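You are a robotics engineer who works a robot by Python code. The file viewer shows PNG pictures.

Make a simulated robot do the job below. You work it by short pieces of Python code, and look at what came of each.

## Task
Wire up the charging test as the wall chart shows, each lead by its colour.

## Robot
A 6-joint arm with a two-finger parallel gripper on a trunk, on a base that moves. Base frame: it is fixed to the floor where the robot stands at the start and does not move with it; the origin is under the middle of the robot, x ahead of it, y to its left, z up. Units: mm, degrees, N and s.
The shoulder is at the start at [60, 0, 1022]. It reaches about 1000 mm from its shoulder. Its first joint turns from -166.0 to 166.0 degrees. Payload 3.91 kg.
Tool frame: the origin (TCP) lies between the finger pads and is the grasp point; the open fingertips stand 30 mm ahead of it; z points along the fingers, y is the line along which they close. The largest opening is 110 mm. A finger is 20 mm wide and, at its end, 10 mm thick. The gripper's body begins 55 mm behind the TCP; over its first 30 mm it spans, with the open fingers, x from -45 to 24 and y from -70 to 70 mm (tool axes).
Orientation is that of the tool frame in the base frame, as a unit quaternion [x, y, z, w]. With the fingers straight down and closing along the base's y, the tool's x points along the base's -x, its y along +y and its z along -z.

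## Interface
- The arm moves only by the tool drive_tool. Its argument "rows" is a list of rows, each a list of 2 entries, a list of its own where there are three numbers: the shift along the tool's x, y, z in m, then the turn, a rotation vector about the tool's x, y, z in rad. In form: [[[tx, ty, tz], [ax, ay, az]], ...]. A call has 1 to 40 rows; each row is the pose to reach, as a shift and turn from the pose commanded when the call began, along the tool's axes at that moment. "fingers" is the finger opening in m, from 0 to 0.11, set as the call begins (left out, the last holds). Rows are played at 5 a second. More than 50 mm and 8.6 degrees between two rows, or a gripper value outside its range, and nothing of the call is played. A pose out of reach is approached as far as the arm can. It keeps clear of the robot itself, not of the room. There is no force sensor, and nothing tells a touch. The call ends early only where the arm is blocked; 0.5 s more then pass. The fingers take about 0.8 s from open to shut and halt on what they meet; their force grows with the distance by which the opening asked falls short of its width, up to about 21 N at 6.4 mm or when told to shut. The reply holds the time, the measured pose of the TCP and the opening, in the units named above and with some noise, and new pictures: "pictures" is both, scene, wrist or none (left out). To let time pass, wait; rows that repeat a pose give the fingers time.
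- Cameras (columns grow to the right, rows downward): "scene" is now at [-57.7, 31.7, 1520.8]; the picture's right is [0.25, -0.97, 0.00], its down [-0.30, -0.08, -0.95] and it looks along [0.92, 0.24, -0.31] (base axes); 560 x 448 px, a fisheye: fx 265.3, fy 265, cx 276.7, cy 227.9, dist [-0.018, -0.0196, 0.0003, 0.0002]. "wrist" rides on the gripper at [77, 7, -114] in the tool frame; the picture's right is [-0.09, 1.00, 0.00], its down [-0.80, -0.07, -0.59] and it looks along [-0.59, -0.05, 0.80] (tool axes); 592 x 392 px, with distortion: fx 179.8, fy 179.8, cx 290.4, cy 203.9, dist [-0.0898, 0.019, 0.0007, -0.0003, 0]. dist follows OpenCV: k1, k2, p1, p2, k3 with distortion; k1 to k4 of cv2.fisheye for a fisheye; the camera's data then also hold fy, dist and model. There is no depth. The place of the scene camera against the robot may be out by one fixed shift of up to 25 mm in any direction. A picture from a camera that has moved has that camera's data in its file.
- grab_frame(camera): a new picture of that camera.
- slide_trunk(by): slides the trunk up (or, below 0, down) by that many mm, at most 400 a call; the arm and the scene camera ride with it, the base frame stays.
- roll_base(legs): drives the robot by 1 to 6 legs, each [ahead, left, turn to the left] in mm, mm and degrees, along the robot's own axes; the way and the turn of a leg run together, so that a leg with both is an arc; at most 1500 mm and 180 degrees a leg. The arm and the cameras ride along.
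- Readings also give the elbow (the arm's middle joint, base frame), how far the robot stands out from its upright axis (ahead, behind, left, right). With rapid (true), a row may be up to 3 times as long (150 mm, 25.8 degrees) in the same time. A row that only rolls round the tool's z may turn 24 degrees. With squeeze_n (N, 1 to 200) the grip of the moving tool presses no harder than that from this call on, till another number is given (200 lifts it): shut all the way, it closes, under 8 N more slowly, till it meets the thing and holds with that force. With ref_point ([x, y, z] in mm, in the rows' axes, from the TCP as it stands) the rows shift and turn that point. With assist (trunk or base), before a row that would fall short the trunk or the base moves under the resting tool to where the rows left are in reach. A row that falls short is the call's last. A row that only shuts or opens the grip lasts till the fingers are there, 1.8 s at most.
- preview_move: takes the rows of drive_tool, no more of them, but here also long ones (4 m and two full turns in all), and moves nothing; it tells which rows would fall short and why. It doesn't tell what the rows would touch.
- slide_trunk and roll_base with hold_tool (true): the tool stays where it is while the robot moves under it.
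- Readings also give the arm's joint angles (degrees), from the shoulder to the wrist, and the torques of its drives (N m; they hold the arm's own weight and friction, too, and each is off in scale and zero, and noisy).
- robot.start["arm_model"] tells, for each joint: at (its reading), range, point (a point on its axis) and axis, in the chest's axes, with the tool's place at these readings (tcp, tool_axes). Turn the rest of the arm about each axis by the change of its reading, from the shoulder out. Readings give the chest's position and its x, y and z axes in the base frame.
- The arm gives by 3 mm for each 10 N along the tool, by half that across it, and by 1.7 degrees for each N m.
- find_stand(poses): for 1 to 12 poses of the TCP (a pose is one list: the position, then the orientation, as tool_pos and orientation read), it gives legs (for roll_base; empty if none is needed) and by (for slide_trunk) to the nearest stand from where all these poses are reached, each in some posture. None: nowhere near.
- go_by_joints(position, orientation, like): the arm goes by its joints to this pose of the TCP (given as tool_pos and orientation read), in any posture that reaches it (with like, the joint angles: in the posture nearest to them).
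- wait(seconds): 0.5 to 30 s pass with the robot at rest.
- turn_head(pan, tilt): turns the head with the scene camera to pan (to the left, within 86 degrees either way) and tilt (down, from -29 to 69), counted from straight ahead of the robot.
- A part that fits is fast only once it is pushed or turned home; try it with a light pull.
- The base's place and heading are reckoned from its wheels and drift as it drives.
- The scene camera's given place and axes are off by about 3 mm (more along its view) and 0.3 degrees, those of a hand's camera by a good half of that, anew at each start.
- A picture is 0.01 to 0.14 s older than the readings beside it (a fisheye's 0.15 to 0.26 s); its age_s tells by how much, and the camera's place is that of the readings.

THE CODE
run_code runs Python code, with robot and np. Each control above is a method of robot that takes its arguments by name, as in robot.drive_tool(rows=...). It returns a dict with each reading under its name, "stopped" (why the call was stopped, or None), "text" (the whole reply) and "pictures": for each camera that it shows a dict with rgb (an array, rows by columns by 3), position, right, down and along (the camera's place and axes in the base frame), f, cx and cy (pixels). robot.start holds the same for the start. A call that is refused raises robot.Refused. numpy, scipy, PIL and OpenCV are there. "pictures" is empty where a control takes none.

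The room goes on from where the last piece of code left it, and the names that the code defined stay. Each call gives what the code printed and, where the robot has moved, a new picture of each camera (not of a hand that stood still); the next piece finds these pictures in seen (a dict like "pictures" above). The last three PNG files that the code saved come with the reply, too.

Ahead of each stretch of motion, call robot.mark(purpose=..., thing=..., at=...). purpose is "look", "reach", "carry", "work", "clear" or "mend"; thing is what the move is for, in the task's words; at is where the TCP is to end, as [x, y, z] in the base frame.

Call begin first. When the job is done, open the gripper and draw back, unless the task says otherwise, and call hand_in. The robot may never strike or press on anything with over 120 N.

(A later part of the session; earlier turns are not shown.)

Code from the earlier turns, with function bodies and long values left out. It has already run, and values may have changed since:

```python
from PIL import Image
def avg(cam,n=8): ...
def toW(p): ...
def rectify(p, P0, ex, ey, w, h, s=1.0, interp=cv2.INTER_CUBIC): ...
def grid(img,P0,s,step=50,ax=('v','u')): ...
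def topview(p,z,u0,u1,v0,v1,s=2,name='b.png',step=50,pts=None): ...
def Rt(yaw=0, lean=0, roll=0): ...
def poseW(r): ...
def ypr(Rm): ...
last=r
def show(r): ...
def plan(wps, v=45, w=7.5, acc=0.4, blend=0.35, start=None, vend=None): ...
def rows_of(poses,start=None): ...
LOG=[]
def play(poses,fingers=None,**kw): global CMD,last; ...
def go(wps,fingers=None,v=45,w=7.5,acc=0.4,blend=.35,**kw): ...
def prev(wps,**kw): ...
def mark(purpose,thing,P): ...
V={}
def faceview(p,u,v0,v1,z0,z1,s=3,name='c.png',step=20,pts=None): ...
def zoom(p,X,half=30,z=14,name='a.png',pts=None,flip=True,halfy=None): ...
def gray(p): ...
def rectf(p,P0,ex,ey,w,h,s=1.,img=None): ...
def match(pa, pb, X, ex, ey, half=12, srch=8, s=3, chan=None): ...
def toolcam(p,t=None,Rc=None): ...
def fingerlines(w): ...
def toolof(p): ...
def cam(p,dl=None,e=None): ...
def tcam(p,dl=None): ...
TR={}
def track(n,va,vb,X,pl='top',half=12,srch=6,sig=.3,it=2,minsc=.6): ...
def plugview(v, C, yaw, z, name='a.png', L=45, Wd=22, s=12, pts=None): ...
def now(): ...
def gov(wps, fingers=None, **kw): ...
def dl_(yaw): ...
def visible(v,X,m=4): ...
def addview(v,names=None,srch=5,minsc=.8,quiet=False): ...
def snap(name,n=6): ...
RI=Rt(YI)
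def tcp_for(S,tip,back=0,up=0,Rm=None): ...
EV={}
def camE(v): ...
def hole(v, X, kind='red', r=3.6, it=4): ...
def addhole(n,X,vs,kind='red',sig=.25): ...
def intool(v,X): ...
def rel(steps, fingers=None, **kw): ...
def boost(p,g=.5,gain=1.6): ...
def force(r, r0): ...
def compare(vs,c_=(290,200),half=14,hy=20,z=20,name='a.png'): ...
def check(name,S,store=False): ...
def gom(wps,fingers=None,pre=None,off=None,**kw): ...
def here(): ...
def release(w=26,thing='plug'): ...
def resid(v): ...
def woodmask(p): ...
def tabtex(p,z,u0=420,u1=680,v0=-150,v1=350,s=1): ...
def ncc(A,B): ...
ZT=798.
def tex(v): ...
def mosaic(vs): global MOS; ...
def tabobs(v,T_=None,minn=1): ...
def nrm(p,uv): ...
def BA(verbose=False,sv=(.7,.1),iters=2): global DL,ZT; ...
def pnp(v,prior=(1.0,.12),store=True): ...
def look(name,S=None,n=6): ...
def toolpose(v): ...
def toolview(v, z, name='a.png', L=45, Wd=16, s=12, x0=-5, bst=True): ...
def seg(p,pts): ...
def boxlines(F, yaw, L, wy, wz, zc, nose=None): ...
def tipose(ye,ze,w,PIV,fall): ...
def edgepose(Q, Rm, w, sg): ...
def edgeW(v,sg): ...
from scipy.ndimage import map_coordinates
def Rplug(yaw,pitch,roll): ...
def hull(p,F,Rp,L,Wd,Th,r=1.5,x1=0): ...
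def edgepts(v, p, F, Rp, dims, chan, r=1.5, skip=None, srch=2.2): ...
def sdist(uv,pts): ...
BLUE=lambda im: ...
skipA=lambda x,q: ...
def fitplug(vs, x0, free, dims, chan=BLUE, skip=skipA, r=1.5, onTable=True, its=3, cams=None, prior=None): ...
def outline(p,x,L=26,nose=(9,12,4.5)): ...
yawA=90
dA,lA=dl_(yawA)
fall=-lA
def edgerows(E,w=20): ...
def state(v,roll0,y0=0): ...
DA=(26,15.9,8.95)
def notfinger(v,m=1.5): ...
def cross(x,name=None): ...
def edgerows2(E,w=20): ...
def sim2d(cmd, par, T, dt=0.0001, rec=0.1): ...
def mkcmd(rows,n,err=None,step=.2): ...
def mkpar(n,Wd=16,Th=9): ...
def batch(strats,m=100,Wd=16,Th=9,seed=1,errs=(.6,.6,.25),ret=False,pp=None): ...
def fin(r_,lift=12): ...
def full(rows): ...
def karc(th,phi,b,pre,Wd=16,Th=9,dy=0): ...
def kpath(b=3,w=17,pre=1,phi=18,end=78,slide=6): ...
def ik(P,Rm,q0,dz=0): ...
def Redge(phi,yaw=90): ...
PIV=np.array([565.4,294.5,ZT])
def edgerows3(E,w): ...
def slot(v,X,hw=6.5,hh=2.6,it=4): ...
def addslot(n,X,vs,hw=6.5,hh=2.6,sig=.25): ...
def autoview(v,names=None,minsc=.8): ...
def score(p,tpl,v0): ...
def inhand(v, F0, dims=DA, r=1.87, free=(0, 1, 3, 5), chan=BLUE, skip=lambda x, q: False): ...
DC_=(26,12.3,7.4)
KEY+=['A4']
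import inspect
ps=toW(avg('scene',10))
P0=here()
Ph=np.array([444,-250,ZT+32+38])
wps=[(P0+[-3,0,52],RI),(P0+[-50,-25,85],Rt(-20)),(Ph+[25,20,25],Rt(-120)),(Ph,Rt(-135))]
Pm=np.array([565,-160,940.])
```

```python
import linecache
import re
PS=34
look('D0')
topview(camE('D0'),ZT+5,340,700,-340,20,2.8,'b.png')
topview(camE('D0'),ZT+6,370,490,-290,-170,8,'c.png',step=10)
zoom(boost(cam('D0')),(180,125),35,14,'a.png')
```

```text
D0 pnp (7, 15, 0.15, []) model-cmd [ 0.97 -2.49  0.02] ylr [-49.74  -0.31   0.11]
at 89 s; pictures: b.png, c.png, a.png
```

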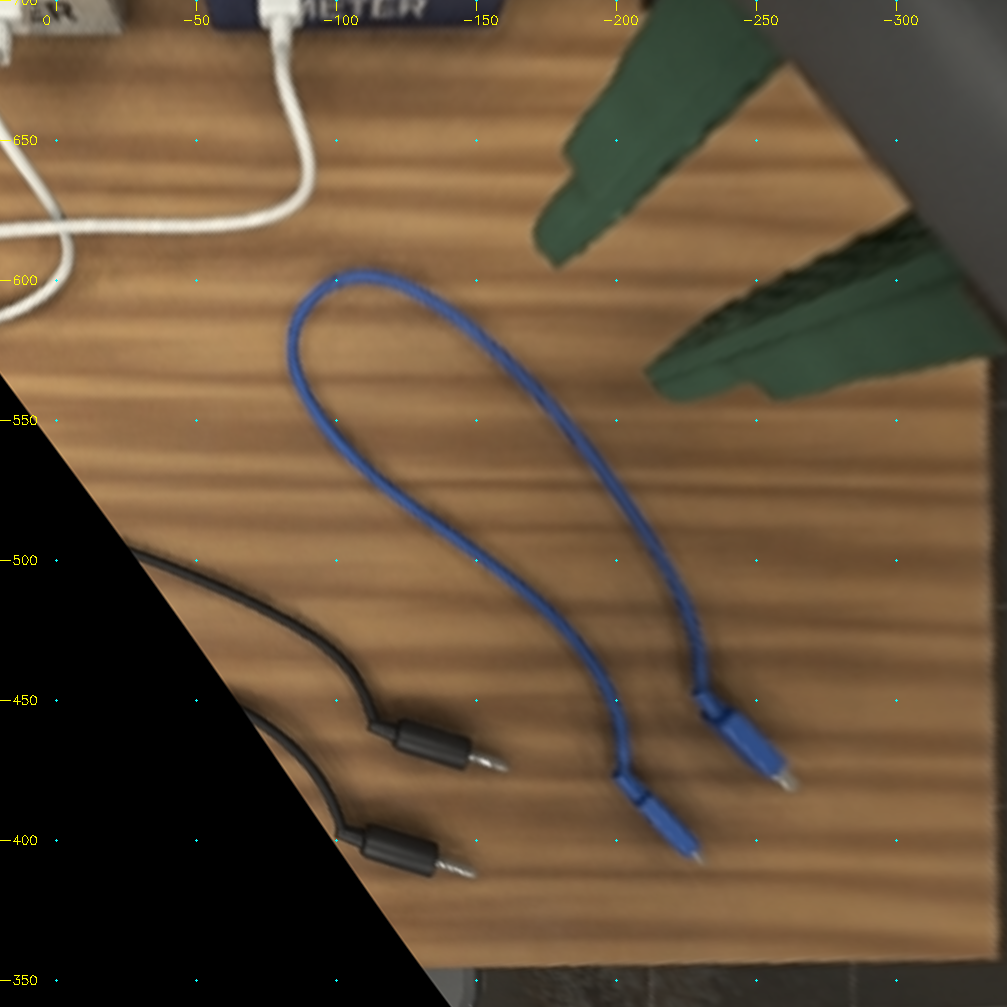

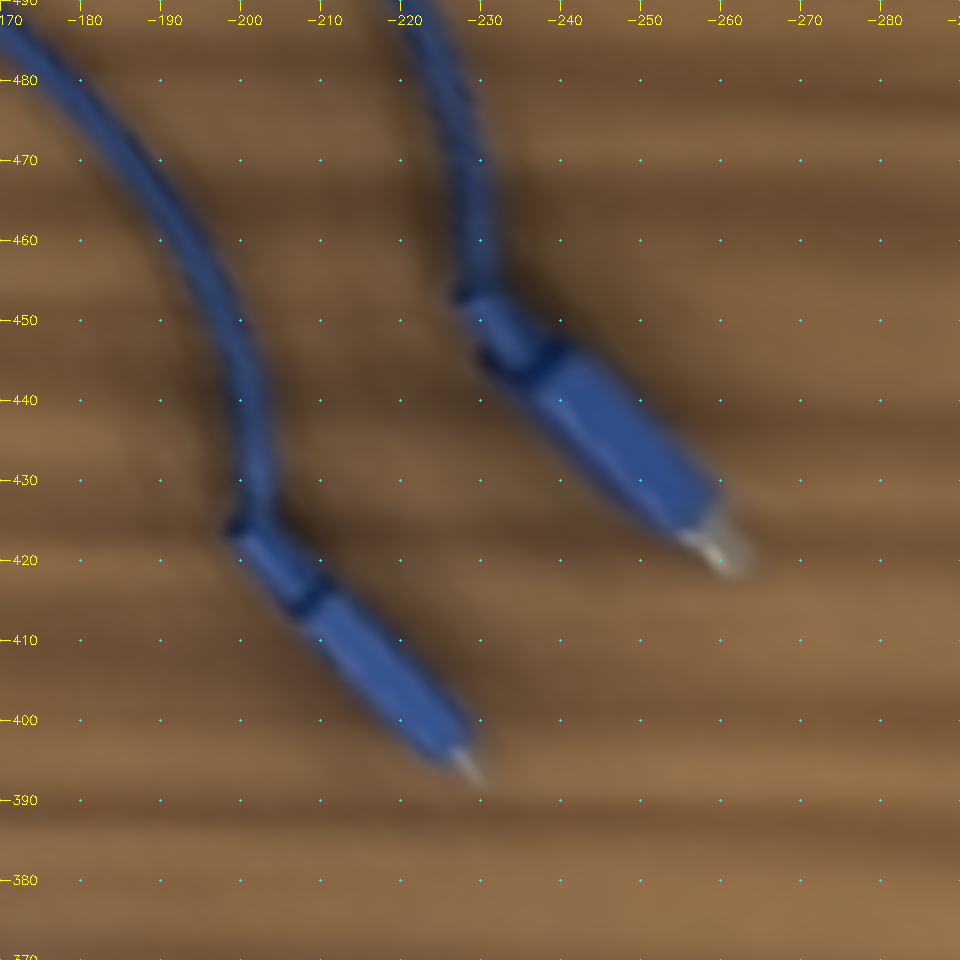

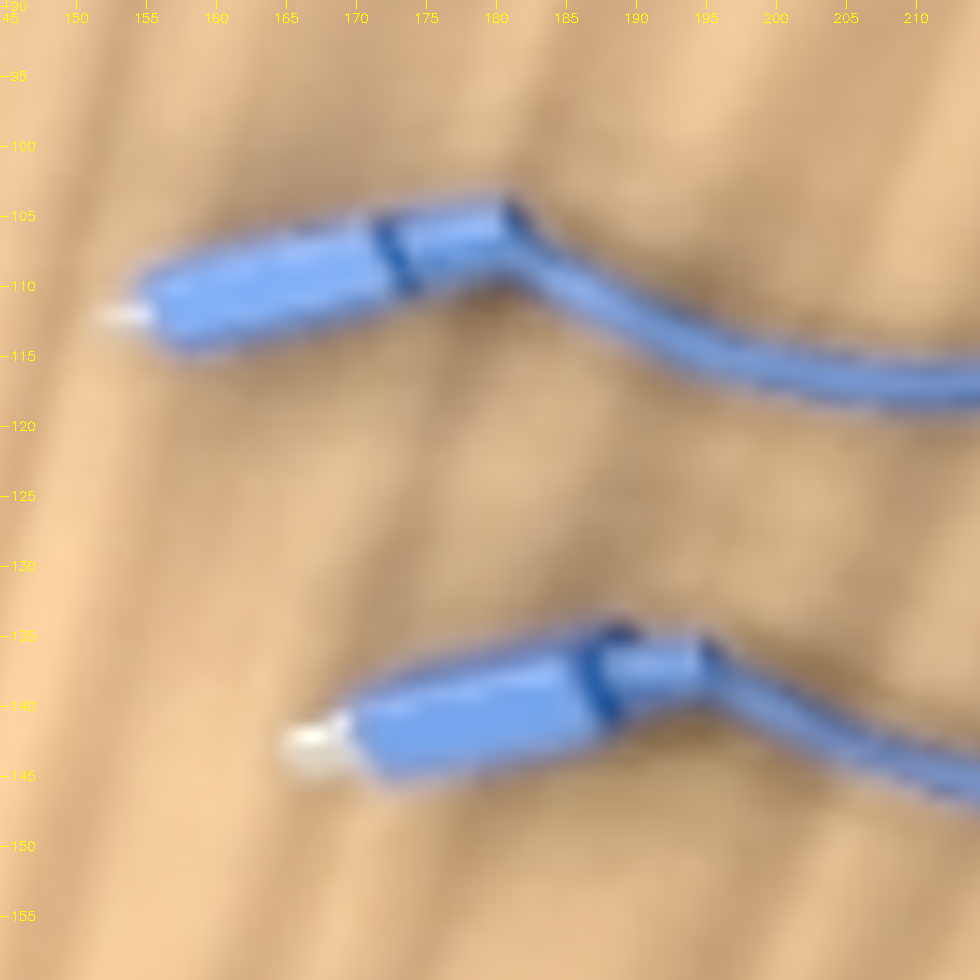

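```python
BR=lambda im:(im[...,2]-im[...,0])*.8
nos=lambda x,q:x[0]<-24.5
for ro in (90,60,120):
    xA,EA=fitplug(['D0'],[257,-257,807,-135,0,ro][0:0]+[426,-257,807,-135,0,ro],[0,1,3,5],DA,chan=BR,skip=nos,r=1.87)
for ro in (90,60,120):
    xC,EC=fitplug(['D0'],[397,-227,805,-135,0,ro],[0,1,3,5],DC_,chan=BR,skip=nos,r=1.9)
```

```text
fit [ 428.67 -252.14  807.21 -135.99    0.     93.45   15.9     8.95    1.87] sd [0.19 0.22 0.65 0.8 ] rms 0.13 n 43
fit [ 428.3  -258.76  803.83 -133.95    0.     -2.28   15.9     8.95    1.87] sd [0.36 0.47 1.21 5.1 ] rms 0.12 n 24
fit [ 429.39 -252.63  807.52 -132.91    0.    104.48   15.9     8.95    1.87] sd [0.21 0.19 0.81 1.05] rms 0.3 n 43
fit [ 398.65 -224.74  805.27 -136.7     0.     90.08   12.3     7.4     1.9 ] sd [0.18 0.17 0.49 0.92] rms 0.12 n 48
fit [ 398.67 -224.72  805.27 -136.68    0.     90.08   12.3     7.4     1.9 ] sd [0.18 0.17 0.49 0.92] rms 0.12 n 48
fit [ 398.66 -224.71  805.27 -136.73    0.     90.11   12.3     7.4     1.9 ] sd [0.18 0.17 0.48 0.91] rms 0.12 n 48
at 89 s; pictures: none, as the robot has not moved
```

```python
KEY.append('D0'); mosaic(KEY)
xA,EA=fitplug(['D0'],[428.6,-252.2,807,-136,0,90],[0,1,3],DA,chan=BR,skip=nos,r=1.87)
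def setroll(x):
    global yawA,fall,PIV,dA
    yawA=x[3]; dA=np.array([np.cos(np.radians(yawA)),np.sin(np.radians(yawA)),0]); fall=np.array([dA[1],-dA[0],0])
    PIV=np.array([x[0],x[1],ZT])-15*dA+fall*x[7]/2
setroll(xA); print(yawA,fall,PIV)
def erow(y,z,ph,w=17,fw=0): 
    Rm=Rt(yawA,0,-ph); return (edgepose(PIV+y*fall+fw*dA+[0,0,z],Rm,w,-1),Rm)
Ph,Rh=erow(-12.4,62,-16)
print(Ph, 'finger1 edge',edgepose(np.zeros(3),Rh,17,-1)*0+Ph+Rh@[0,8.5,30]-PIV, (Ph+Rh@[0,8.5,30]-PIV)@fall)
OFF=np.array([.9,-2.4,0.2])
wps=[(Ph+[20,15,25],Rt(-118,0,12)),(Ph,Rh)]
prev(wps)
```

```text
fit [ 428.61 -252.26  807.06 -135.81    0.     90.     15.9     8.95    1.87] sd [0.18 0.23 0.78] rms 0.26 n 43
-135.81045316890356 [-0.7   0.72  0.  ] [ 436.25 -238.6   799.11]
[ 445.02 -247.62  892.38] finger1 edge [ 20.23 -20.82  66.77] -29.02982733973295
every row is in reach
at 89 s; pictures: scene, wrist
```

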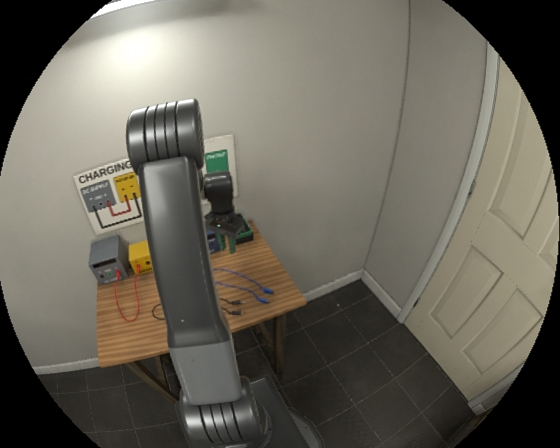

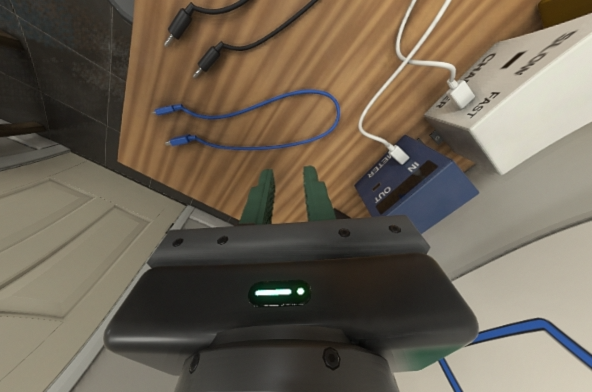

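```python
mark('reach','blue USB-A plug',Ph)
r=gom(wps,fingers=17)
look('D1')
xA,EA=fitplug(['D0','D1'],xA[:6],[0,1,3,5],DA,chan=BR,skip=nos,r=1.87)
zoom(boost(camE('D1')),xA[:3]-10*dA,40,12,'a.png',pts=outline(camE('D1'),xA))
topview(camE('D1'),ZT,340,700,-340,20,2.8,'b.png')
```

```text
t 92.7 P [ 446.39 -247.71  891.  ] ylr [-135.78   -0.02   15.69] w 17.6 stop None 
  q [22.5, 35.9, 0.0, 108.3, -16.3, 22.1, 127.9] tq [0.04, -16.06, -0.73, -3.74, -0.51, -0.13, 0.11]
  err [ 2.27 -2.49 -1.18] rows 15
D1 pnp (0, 15, 0.09, []) model-cmd [ 1.58 -2.67  0.46] ylr [-135.9    -0.16   15.68] 
fit [ 428.91 -251.62  807.29 -135.07    0.     95.66   15.9     8.95    1.87] sd [0.16 0.17 0.5  0.64] rms 0.36 n 92
at 93 s; pictures: scene, wrist, a.png, b.png
```

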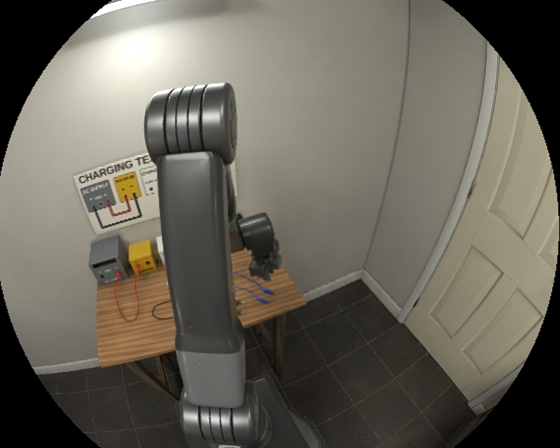

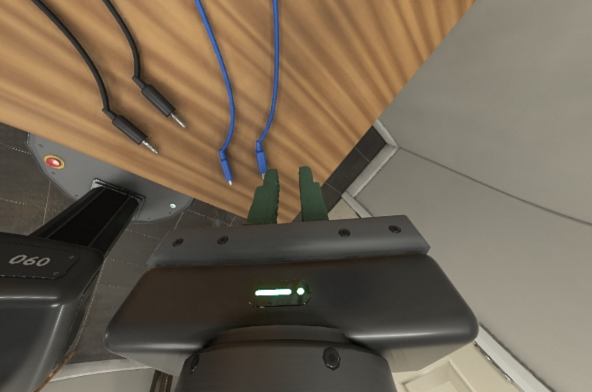

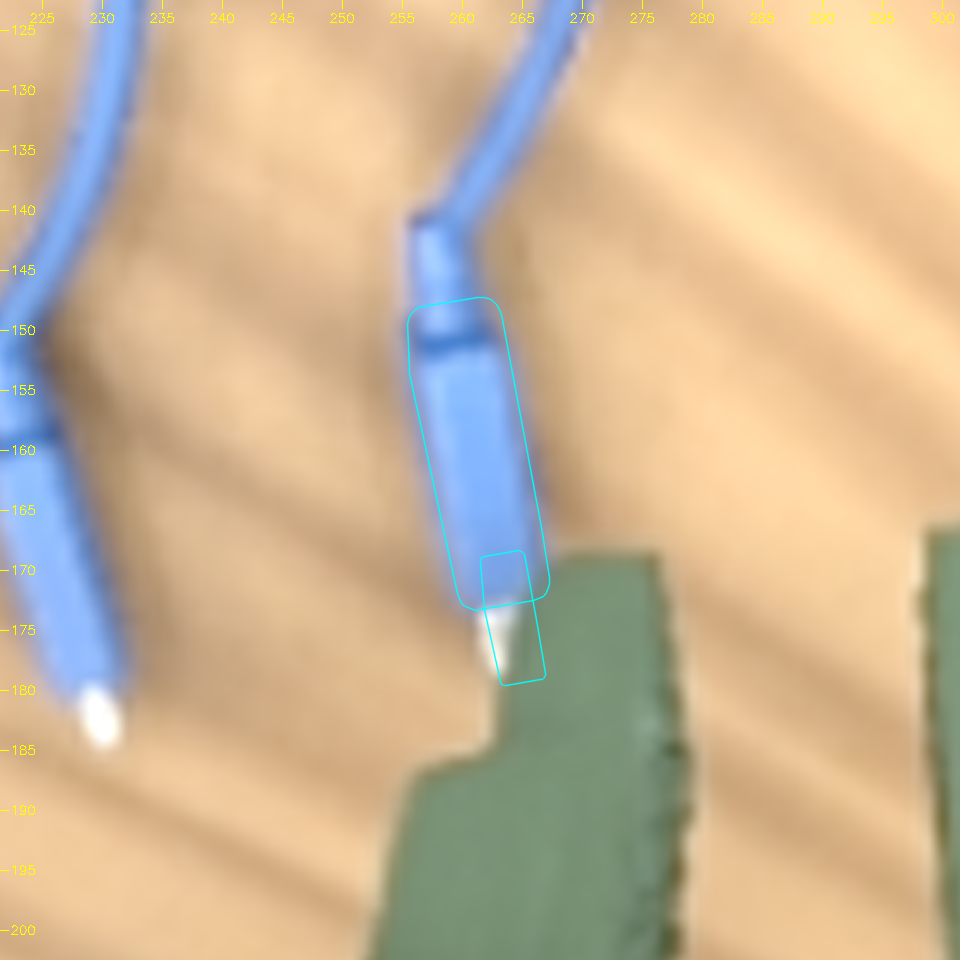

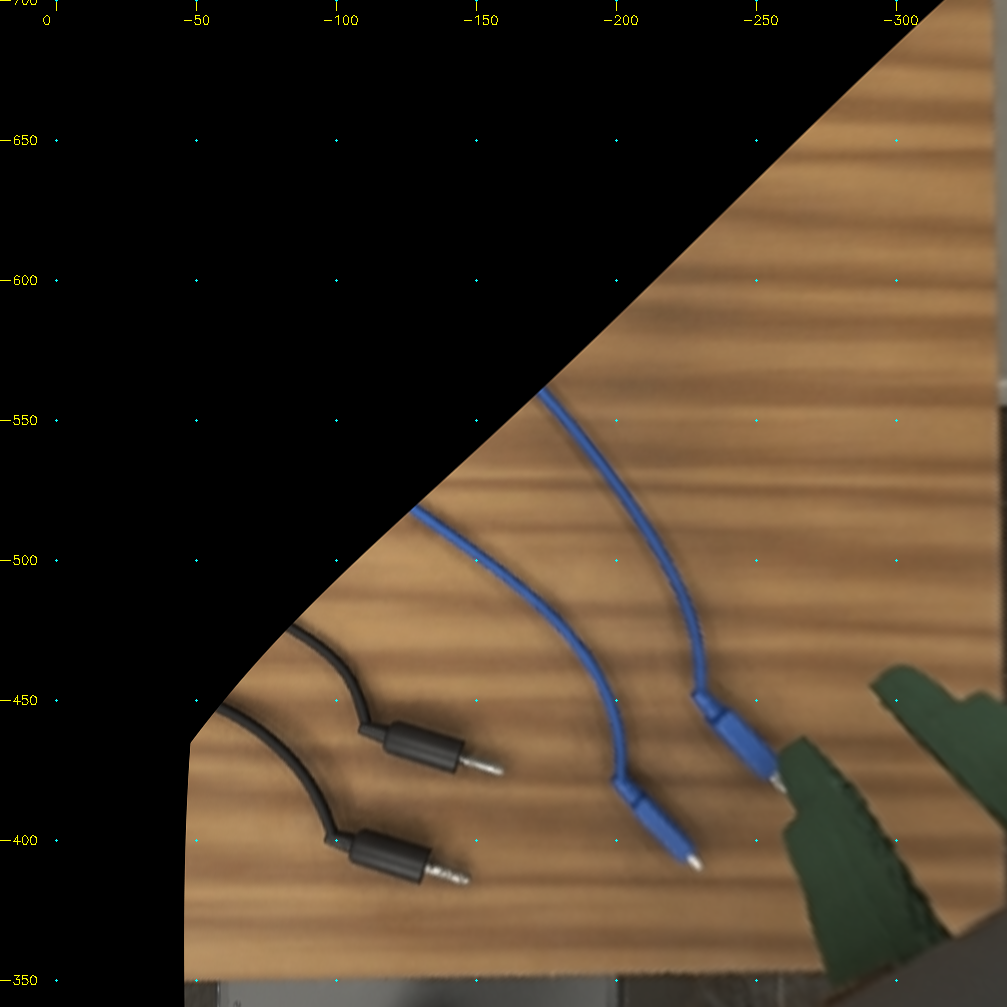

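```python
track('bk1','D0','D1',[435,-132,ZT+8],half=14)
track('bk2','D0','D1',[395,-120,ZT+8],half=14)
track('bC','D0','D1',[422,-202,ZT+7],half=12)
track('bA','D0','D1',[452,-230,ZT+8],half=12)
KEY.append('D1')
BA(['bk','bC','bA','OUT','boostm'])
for v in ('D0','D1'):
    print(v,EV[v], toolpose(v)[0]-V[v]['cmd'][0])
    sk=notfinger(v)
    fitplug([v],[428.6,-252.2,807,-136,0,90],[0,1,3,7],DA,chan=BR,skip=sk,r=1.87)
    fitplug([v],[398.6,-224.7,807,-136,0,90],[0,1,3,7],DC_,chan=BR,skip=sk,r=1.9)
sk=notfinger('D1')
xA,EA=fitplug(['D0','D1'],[428.6,-252.2,807,-136,0,90],[0,1,3,5,7],DA,chan=BR,skip=lambda x,q:x[0]<-24 or (q[0]>230 and sk(x,q)),r=1.87)
xC,EC=fitplug(['D0','D1'],[398.6,-224.7,807,-136,0,90],[0,1,3,5,7],DC_,chan=BR,skip=nos,r=1.9)
im=[zoom(camE(v),xA[:3]-10*dA,20,12,None,pts=outline(camE(v),xA)+list(EA[v]),halfy=30) for v in ('D0','D1')]
Image.fromarray(np.hstack(im)).save('a.png')
```

```text
bk1 0.97 [ 435.26 -132.15  806.68] [array([0.2, 0.2]), array([-0.2,  0.2])]
bk2 0.81 [ 396.12 -119.98  808.06] [array([0.3, 0.3]), array([-0.2,  0.2])]
bC 0.94 [ 423.4  -201.34  807.94] [array([0.3, 0.2]), array([-0.2,  0.2])]
bA 0.93 [ 453.31 -228.97  809.5 ] [array([0.2, 0.2]), array([-0.3,  0.2])]
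DL [-0.63  1.53 -0.33 -0.08  0.03 -0.02] ZT 799.05 sd [0.32 0.23 0.64 0.05 0.06 0.09 0.85] cost 45.1 n 1050 table rms [0.04 0.32]
  boostm [687.51 124.37 844.59] sd [0.5  0.37 0.8 ] 0.0
  OUT [ 690.79 -130.58  844.15] sd [0.57 0.64 0.85] 0.1
  bk1 [ 435.87 -132.34  807.27] sd [0.61 0.52 1.7 ] 0.1
  bk2 [ 396.94 -120.21  808.89] sd [0.81 0.53 1.68] 0.0
  bC [ 423.89 -201.5   808.25] sd [0.85 0.82 2.13] 0.0
  bA [ 453.66 -229.35  809.28] sd [0.69 1.06 2.24] 0.0
D0 [ 0.4  -0.15  0.08 -0.05 -0.04  0.08] [ 0.49 -2.51 -0.29]
fit [ 428.02 -251.41  807.   -136.67    0.     90.     15.9     8.27    1.87] sd [0.17 0.2  0.72 0.16] rms 0.15 n 43
fit [ 398.34 -223.91  805.2  -137.15    0.     90.     12.3     7.32    1.9 ] sd [0.17 0.17 0.53 0.13] rms 0.1 n 43
D1 [ 0.15 -0.06  0.46  0.    0.01  0.01] [ 0.98 -2.53 -0.15]
fit [ 428.06 -250.79  807.   -136.59    0.     90.     15.9     8.66    1.87] sd [0.25 0.28 0.58 0.13] rms 0.1 n 40
fit [ 398.27 -223.2   805.2  -136.44    0.     90.     12.3     6.77    1.9 ] sd [0.16 0.15 0.51 0.11] rms 0.11 n 48
fit [ 428.05 -251.17  807.02 -136.15    0.     90.69   15.9     8.69    1.87] sd [0.22 0.19 0.59 1.42 0.26] rms 0.22 n 82
fit [ 398.38 -223.4   805.26 -136.66    0.     87.35   12.3     7.      1.9 ] sd [0.15 0.15 0.56 1.24 0.17] rms 0.31 n 94
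at 93 s; pictures: a.png
```

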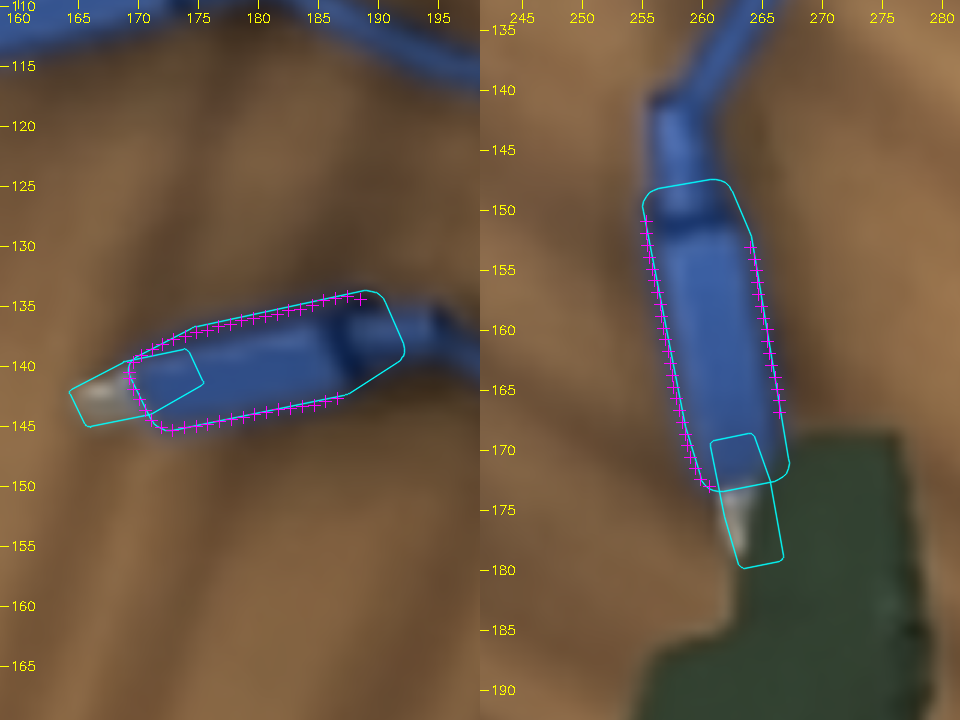

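```python
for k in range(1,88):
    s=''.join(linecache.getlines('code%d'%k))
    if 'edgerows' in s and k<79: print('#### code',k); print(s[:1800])
for v in V:
    if 'cmd' in V[v] and toolpose(v)[0][2]<860 and 14<V[v]['width']<19:
        P_,R_=V[v]['cmd']; w_=V[v]['width']
        print(v,'w',round(w_,1),'ylr',ypr(toolpose(v)[1]),'edge z',round(edgeW(v,-1)[2]-ZT,2),'cmd edge z',round((P_+R_@[0,-w_/2-.3,30])[2]-ZT,2),'tool-cmd',toolpose(v)[0]-P_,'EVz',EV[v][2].round(2))
```

```text
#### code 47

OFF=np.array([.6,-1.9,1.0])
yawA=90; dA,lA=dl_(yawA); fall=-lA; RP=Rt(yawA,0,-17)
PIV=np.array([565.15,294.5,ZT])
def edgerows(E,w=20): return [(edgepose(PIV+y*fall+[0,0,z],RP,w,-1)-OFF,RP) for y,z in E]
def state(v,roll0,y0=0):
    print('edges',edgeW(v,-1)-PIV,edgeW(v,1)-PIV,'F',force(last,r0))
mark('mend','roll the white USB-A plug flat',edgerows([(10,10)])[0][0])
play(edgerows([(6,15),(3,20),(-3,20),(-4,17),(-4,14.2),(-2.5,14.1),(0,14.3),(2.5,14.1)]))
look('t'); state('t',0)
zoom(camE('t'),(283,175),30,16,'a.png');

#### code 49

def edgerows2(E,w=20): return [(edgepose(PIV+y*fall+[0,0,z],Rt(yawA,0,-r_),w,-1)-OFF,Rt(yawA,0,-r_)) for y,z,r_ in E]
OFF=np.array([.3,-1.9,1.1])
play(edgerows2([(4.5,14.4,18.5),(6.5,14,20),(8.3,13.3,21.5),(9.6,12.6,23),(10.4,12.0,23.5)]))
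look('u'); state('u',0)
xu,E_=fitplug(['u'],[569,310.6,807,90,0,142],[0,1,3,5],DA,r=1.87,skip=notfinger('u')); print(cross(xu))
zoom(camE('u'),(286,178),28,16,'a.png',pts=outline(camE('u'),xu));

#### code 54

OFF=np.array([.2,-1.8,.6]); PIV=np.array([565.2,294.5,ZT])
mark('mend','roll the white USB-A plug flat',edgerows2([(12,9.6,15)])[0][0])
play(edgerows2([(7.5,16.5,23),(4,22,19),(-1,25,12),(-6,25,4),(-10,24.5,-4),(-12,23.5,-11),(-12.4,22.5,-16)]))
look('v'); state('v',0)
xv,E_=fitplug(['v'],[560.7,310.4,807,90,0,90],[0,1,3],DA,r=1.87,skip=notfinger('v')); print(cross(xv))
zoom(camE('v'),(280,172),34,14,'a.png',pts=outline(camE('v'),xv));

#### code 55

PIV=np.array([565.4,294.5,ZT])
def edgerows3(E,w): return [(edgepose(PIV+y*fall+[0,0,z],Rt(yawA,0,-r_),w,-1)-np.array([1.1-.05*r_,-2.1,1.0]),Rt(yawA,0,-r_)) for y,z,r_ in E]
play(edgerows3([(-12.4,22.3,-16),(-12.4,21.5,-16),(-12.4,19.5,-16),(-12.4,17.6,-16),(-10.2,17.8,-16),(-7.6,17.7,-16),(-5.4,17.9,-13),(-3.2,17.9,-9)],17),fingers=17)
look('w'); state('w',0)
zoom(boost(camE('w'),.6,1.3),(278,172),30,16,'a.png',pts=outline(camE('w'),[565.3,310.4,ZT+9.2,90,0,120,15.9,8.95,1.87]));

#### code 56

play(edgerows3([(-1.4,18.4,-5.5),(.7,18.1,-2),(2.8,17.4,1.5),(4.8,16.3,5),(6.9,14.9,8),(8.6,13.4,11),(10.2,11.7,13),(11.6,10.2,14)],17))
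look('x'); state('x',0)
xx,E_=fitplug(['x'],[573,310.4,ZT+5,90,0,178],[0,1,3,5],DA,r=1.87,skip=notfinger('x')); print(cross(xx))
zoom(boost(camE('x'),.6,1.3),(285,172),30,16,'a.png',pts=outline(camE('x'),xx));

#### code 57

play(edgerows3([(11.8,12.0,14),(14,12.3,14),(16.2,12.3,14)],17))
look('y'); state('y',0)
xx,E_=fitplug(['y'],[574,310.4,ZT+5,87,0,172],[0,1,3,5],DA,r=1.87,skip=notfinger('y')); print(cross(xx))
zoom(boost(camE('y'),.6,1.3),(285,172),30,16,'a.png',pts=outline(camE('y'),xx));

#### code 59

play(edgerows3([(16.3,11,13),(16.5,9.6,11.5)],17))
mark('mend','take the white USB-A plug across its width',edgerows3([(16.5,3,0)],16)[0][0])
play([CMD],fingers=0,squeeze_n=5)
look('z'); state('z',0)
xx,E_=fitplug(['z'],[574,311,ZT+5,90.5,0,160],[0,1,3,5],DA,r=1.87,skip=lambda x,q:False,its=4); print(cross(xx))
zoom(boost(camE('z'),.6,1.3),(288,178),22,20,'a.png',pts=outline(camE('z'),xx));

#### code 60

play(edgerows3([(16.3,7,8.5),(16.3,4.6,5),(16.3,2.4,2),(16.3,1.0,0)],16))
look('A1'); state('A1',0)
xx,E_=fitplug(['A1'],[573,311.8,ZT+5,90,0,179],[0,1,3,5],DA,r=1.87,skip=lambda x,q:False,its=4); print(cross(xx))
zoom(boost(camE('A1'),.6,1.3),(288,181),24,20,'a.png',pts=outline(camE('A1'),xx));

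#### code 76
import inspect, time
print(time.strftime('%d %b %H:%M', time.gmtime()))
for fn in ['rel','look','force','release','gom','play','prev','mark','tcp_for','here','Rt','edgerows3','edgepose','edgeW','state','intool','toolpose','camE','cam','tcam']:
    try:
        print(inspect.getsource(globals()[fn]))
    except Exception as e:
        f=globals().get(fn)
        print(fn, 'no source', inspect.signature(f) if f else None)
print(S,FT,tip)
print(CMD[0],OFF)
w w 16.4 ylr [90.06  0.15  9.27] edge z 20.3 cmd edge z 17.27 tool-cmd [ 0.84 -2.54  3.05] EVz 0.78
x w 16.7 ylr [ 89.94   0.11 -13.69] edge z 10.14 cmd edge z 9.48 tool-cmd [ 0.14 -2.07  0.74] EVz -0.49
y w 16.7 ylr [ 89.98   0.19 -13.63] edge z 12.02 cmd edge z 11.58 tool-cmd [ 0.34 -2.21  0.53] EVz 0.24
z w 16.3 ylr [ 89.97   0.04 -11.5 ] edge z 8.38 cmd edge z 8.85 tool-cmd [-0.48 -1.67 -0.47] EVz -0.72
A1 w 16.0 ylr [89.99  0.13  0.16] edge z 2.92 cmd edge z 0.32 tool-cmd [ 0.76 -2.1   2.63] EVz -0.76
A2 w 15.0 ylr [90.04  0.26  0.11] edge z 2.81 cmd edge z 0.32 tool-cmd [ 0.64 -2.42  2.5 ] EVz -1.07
at 93 s; pictures: none, as the robot has not moved
```

```python
xA=np.array([428.05,-250.9,807.0,-136.4,0,90,15.9,8.9,1.87]); setroll(xA)
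OFF=np.array([.98,-2.5,0.])
mark('work','roll the blue USB-A plug flat',erow(11.6,10.2,14)[0])
r=gom([erow(-12.4,22.5,-16)],v=20,acc=.5)
look('D2'); R_free=last
def st(v):
    e=edgeW(v,-1)-PIV; e1=edgeW(v,1)-PIV; print('edge2 (y,z,fw)',np.array([e@fall,e[2],e@dA]),'edge1',np.array([e1@fall,e1[2]]),'tool-cmd',toolpose(v)[0]-V[v]['cmd'][0],'F',force(last,R_free))
st('D2')
xx,E_=fitplug(['D2'],xA[:6],[0,1,3],DA,chan=BR,skip=notfinger('D2'),r=1.87)
zoom(boost(camE('D2'),.6,1.3),(280,172),34,14,'a.png',pts=outline(camE('D2'),xA));
```

```text
t 93.8 P [ 444.91 -245.27  852.6 ] ylr [-136.26   -0.02   15.37] w 17.6 stop None 
  q [22.7, 41.4, 0.0, 110.4, -24.3, 15.0, 136.5] tq [0.49, -17.22, -0.96, -2.67, -0.39, -0.18, 0.08]
  err [ 1.36 -1.32 -0.21] rows 4
D2 pnp (4, 19, 0.11, []) model-cmd [ 0.78 -2.64 -1.02] ylr [-136.43   -0.05   15.51] 
edge2 (y,z,fw) [-11.73  21.43   0.29] edge1 [-28.69  26.14] tool-cmd [ 0.67 -2.64 -0.99] F [-0. -0. -0.]
fit [ 439.28 -239.59  807.   -146.87    0.     90.     15.9     8.95    1.87] sd [0.7  0.63 1.09] rms 0.37 n 21
at 94 s; pictures: scene, wrist, a.png
```

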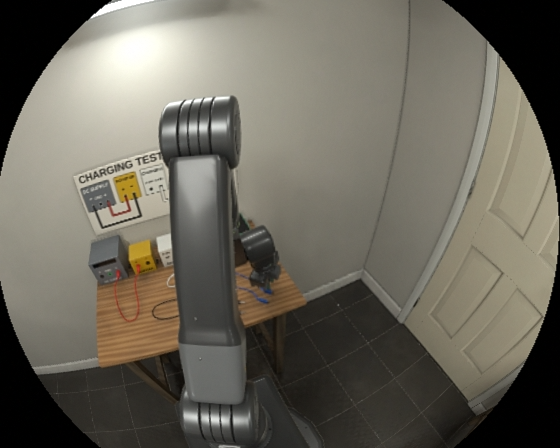

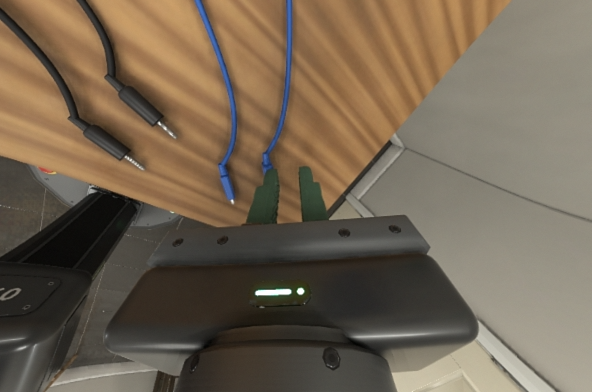

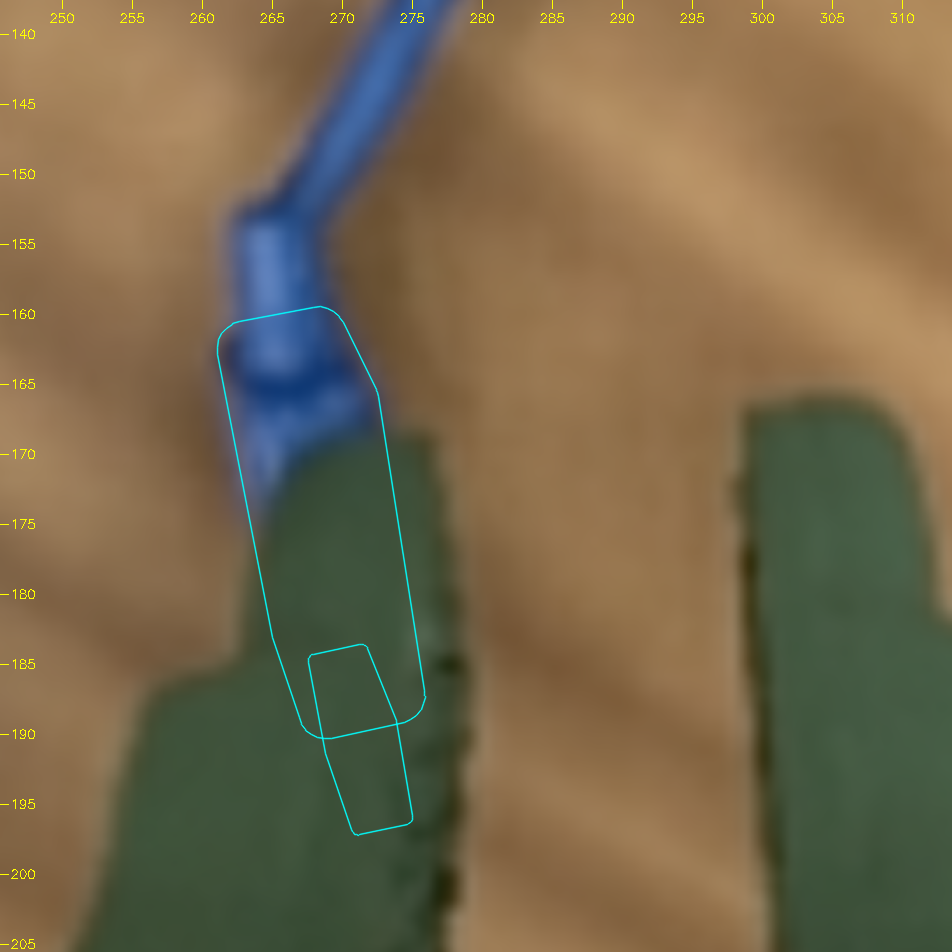

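```python
def gap(v,rows=(171,175,180,185,190,200,210)):
    im=np.asarray(V[v]['rgb']).astype(float); g=im[...,1]-im[...,0]; L=im.sum(2); out=[]
    for y in rows:
        xs=np.arange(270,306,.1); pr=map_coordinates(L,[np.full(len(xs),y),xs],order=3); d=np.gradient(pr)
        a=xs[(xs<284)][np.abs(d[xs<284]).argmax()]; b=xs[xs>292][np.abs(d[xs>292]).argmax()]; out.append((round(a,1),round(b,1)))
    return out
for v in ('w','x','y','z','A1','D1','D2'): print(v,V[v]['width'],gap(v))
print(EV['D2'])
compare(['x','y','z','D2'],(288,180),20,32,9)
print([ (round(robot.grab_frame(camera='wrist').get('width',0),2)) for _ in range(8)])
```

```text
w 16.4 [(np.float64(277.5), np.float64(297.6)), (np.float64(280.5), np.float64(297.5)), (np.float64(278.9), np.float64(297.7)), (np.float64(279.4), np.float64(298.3)), (np.float64(279.3), np.float64(298.5)), (np.float64(278.8), np.float64(299.4)), (np.float64(277.5), np.float64(300.3))]
x 16.7 [(np.float64(277.5), np.float64(295.5)), (np.float64(278.3), np.float64(295.6)), (np.float64(279.0), np.float64(295.6)), (np.float64(279.5), np.float64(295.6)), (np.float64(279.6), np.float64(294.8)), (np.float64(278.7), np.float64(299.4)), (np.float64(277.5), np.float64(300.4))]
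y 16.7 [(np.float64(277.6), np.float64(296.5)), (np.float64(278.5), np.float64(296.7)), (np.float64(279.3), np.float64(297.5)), (np.float64(279.6), np.float64(297.6)), (np.float64(280.6), np.float64(298.3)), (np.float64(278.6), np.float64(299.5)), (np.float64(277.5), np.float64(300.4))]
z 16.3 [(np.float64(278.8), np.float64(296.6)), (np.float64(279.2), np.float64(297.3)), (np.float64(279.5), np.float64(297.5)), (np.float64(280.3), np.float64(298.1)), (np.float64(280.6), np.float64(298.5)), (np.float64(279.1), np.float64(299.4)), (np.float64(277.7), np.float64(299.8))]
A1 16.0 [(np.float64(278.6), np.float64(296.5)), (np.float64(278.6), np.float64(297.3)), (np.float64(279.5), np.float64(297.5)), (np.float64(280.4), np.float64(297.6)), (np.float64(280.5), np.float64(298.5)), (np.float64(283.9), np.float64(298.9)), (np.float64(278.2), np.float64(299.6))]
D1 17.6 [(np.float64(276.7), np.float64(298.5)), (np.float64(277.5), np.float64(298.5)), (np.float64(278.4), np.float64(298.5)), (np.float64(279.1), np.float64(298.5)), (np.float64(279.4), np.float64(299.4)), (np.float64(278.4), np.float64(300.2)), (np.float64(277.1), np.float64(300.5))]
D2 17.6 [(np.float64(276.7), np.float64(298.5)), (np.float64(277.6), np.float64(298.4)), (np.float64(278.5), np.float64(298.4)), (np.float64(278.9), np.float64(298.6)), (np.float64(279.4), np.float64(299.4)), (np.float64(278.4), np.float64(300.3)), (np.float64(277.1), np.float64(300.7))]
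[-0.58 -0.31  0.59 -0.02  0.02 -0.06]
[0, 0, 0, 0, 0, 0, 0, 0]
at 94 s; pictures: a.png
```

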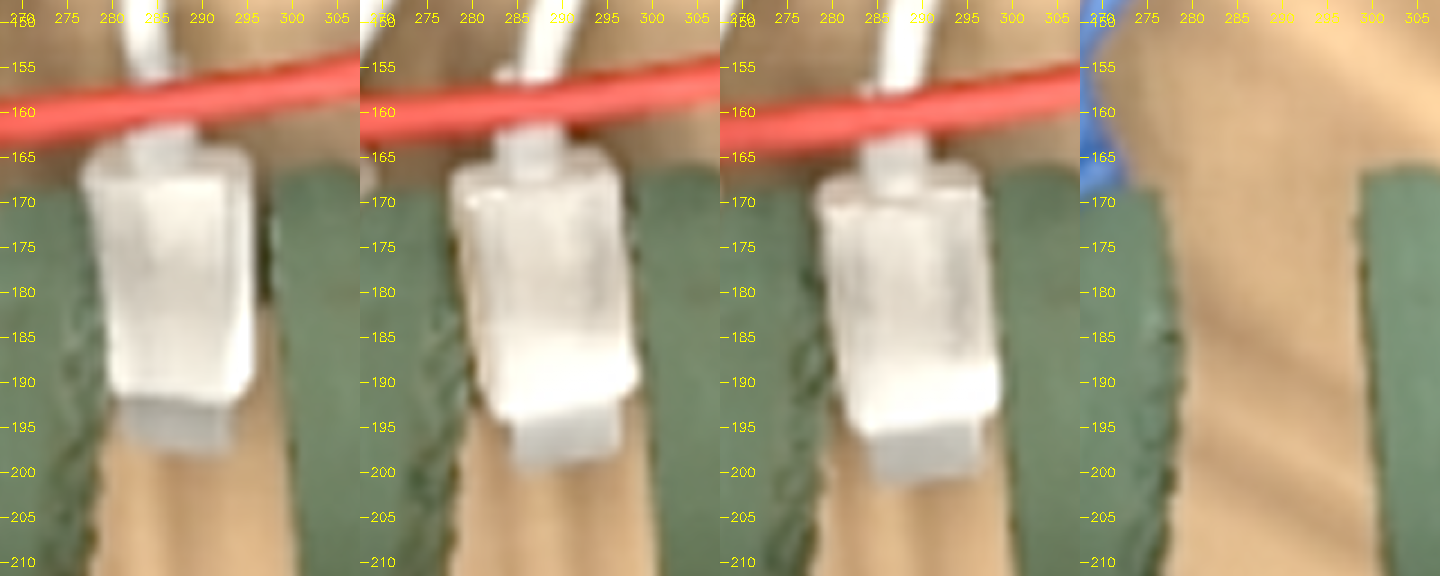

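```python
OFF=np.array([.75,-2.6,-.7])
r=gom([erow(-12.3,21.2,-16,16.7)],fingers=16.7)
look('D3'); R_free=last; st('D3'); print(gap('D3',(171,175,200,210)))
```

```text
t 94.4 P [ 444.83 -245.45  852.1 ] ylr [-136.26   -0.05   15.52] w 17.6 stop None 
  q [22.8, 41.5, 0.0, 110.5, -24.5, 14.9, 136.6] tq [0.23, -16.64, -0.78, -2.3, -0.53, -0.23, 0.11]
  err [ 1.22 -1.78 -0.07] rows 1
D3 pnp (4, 19, 0.09, []) model-cmd [ 0.63 -3.14 -0.89] ylr [-136.41   -0.09   15.56] 
edge2 (y,z,fw) [-11.88  20.91   0.46] edge1 [-28.83  25.64] tool-cmd [ 0.55 -3.13 -0.87] F [-0. -0. -0.]
[(np.float64(276.7), np.float64(298.4)), (np.float64(277.6), np.float64(298.4)), (np.float64(278.4), np.float64(300.3)), (np.float64(277.1), np.float64(300.7))]
at 94 s; pictures: scene, wrist
```

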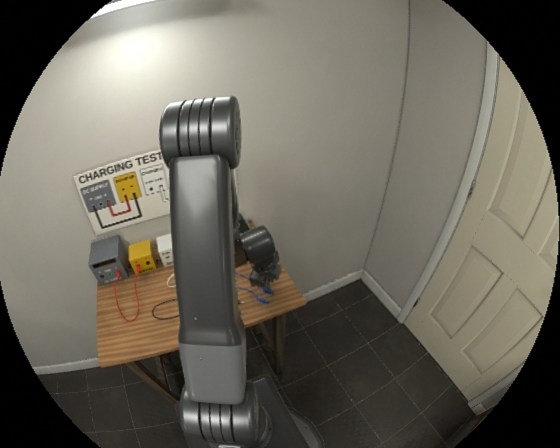

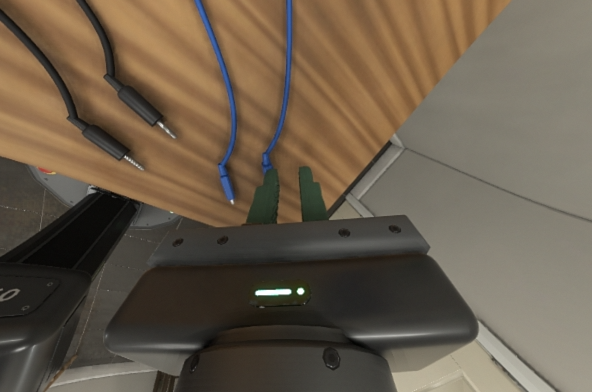

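```python
print([(round(r['time'],1) if 'time' in r else None,r['width']) for r in LOG])
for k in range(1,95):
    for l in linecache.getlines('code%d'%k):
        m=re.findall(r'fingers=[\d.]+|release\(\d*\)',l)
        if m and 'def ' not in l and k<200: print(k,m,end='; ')
print(); print(last['text'])
snap('tmp'); print(gap('tmp',(171,175,200,210)))
```

```text
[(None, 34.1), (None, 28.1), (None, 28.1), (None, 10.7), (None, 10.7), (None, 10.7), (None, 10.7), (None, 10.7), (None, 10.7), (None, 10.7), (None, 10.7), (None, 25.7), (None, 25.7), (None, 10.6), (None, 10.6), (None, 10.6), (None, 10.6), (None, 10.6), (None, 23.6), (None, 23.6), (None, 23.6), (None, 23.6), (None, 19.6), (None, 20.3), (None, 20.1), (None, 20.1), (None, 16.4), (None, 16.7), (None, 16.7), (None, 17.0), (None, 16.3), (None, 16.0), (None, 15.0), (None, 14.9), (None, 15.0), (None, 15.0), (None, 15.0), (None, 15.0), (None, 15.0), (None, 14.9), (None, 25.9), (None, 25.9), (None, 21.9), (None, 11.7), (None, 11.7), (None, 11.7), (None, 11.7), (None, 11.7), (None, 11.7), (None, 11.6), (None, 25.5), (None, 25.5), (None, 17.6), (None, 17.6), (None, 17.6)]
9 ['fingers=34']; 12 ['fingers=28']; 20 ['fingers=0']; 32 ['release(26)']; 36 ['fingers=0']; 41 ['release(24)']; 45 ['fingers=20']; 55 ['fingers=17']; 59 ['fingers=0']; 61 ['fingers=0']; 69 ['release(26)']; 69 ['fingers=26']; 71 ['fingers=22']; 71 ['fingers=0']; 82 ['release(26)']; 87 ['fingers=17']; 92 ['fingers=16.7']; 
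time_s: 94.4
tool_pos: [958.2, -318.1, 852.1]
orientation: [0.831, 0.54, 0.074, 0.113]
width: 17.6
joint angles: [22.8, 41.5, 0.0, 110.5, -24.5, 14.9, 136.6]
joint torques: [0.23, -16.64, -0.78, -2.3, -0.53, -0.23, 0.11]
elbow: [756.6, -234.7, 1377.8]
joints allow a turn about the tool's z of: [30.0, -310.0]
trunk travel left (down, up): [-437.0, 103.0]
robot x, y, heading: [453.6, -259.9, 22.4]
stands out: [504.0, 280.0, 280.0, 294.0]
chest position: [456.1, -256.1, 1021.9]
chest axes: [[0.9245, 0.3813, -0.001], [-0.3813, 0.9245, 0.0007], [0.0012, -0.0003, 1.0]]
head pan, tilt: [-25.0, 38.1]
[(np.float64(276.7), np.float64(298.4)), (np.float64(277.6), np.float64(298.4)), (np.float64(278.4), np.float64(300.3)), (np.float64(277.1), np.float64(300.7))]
at 94 s; pictures: none, as the robot has not moved
```

```python
r=gom([erow(-12.3,20.8,-16,16.5)],fingers=16.1)
look('D3'); R_free=last; st('D3'); print(gap('D3',(171,175,200,210)))
```

```text
t 95.4 P [ 444.6  -244.17  850.5 ] ylr [-136.33   -0.23   15.91] w 15.6 stop None 
  q [22.9, 41.5, 0.0, 111.0, -25.8, 14.0, 137.8] tq [0.3, -16.45, -0.92, -2.61, -0.44, -0.14, 0.16]
  err [ 1.06 -0.56 -1.24] rows 1
D3 pnp (4, 19, 0.1, ['bk2']) model-cmd [ 0.13 -3.23 -0.82] ylr [-136.43   -0.24   15.9 ] 
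edge2 (y,z,fw) [-12.64  20.79   0.74] edge1 [-27.65  25.06] tool-cmd [ 0.09 -3.18 -0.84] F [-0. -0. -0.]
[(np.float64(278.3), np.float64(297.5)), (np.float64(278.5), np.float64(297.3)), (np.float64(279.5), np.float64(298.5)), (np.float64(278.4), np.float64(299.5))]
at 95 s; pictures: scene, wrist
```

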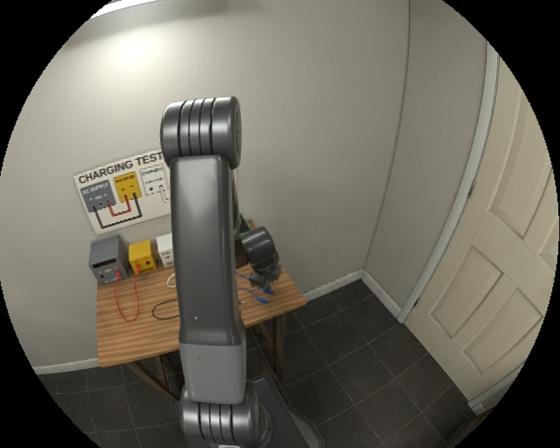

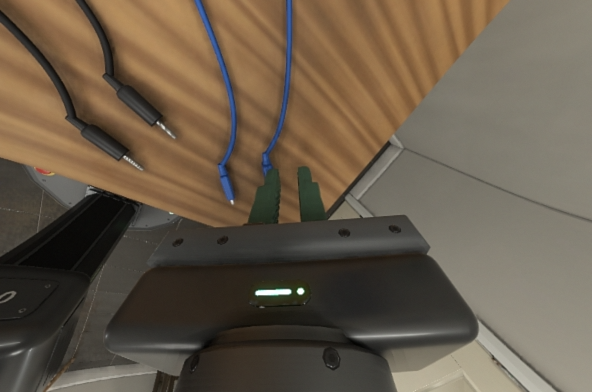

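```python
OFF=np.array([.3,-3.0,-.8])
r=gom([erow(-12.3,20.4,-16,16.6)],fingers=17.1)
look('D3'); R_free=last; st('D3'); print(gap('D3',(171,175,200,210)))
```

```text
t 96.2 P [ 446.13 -245.44  849.2 ] ylr [-136.33   -0.23   15.91] w 19.3 stop None 
  q [22.8, 41.6, 0.0, 110.7, -25.5, 14.3, 137.7] tq [-0.17, -16.49, -0.87, -2.05, -0.33, -0.02, 0.11]
  err [ 2.11 -2.21 -2.25] rows 1
D3 pnp (4, 19, 0.1, ['bk1', 'bC', 'bA']) model-cmd [ 0.75 -3.08 -0.59] ylr [-136.39   -0.2    15.85] 
edge2 (y,z,fw) [-11.48  20.29  -0.36] edge1 [-30.05  25.56] tool-cmd [ 0.87 -3.23 -0.54] F [-0. -0. -0.]
[(np.float64(275.8), np.float64(299.6)), (np.float64(276.6), np.float64(299.4)), (np.float64(277.3), np.float64(301.4)), (np.float64(275.7), np.float64(302.1))]
at 96 s; pictures: scene, wrist
```

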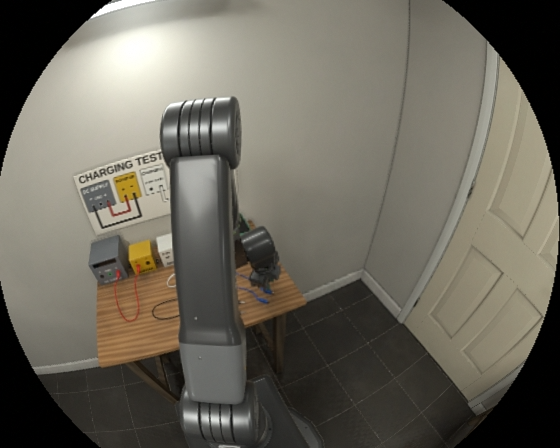

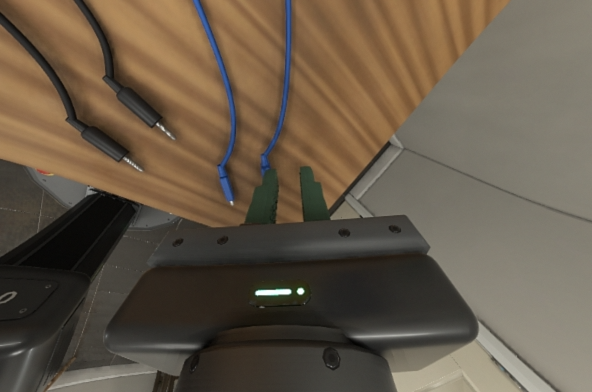

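```python
last=robot.wait(seconds=.6); print(last['width'])
look('D4'); R_free=last; st('D4'); print(gap('D4',(171,175,200,210)))
zoom(boost(camE('D4'),.6,1.3),(280,172),34,14,'a.png',pts=outline(camE('D4'),xA));
```

```text
22.0
D4 pnp (3, 19, 0.09, []) model-cmd [ 0.98 -2.83 -0.04] ylr [-136.37   -0.05   15.75] 
edge2 (y,z,fw) [-9.75 20.39 -0.63] edge1 [-30.92  26.37] tool-cmd [ 0.86 -2.71 -0.07] F [-0. -0. -0.]
[(np.float64(274.9), np.float64(301.3)), (np.float64(275.2), np.float64(301.2)), (np.float64(275.6), np.float64(303.2)), (np.float64(274.3), np.float64(304.1))]
at 97 s; pictures: scene, wrist, a.png
```

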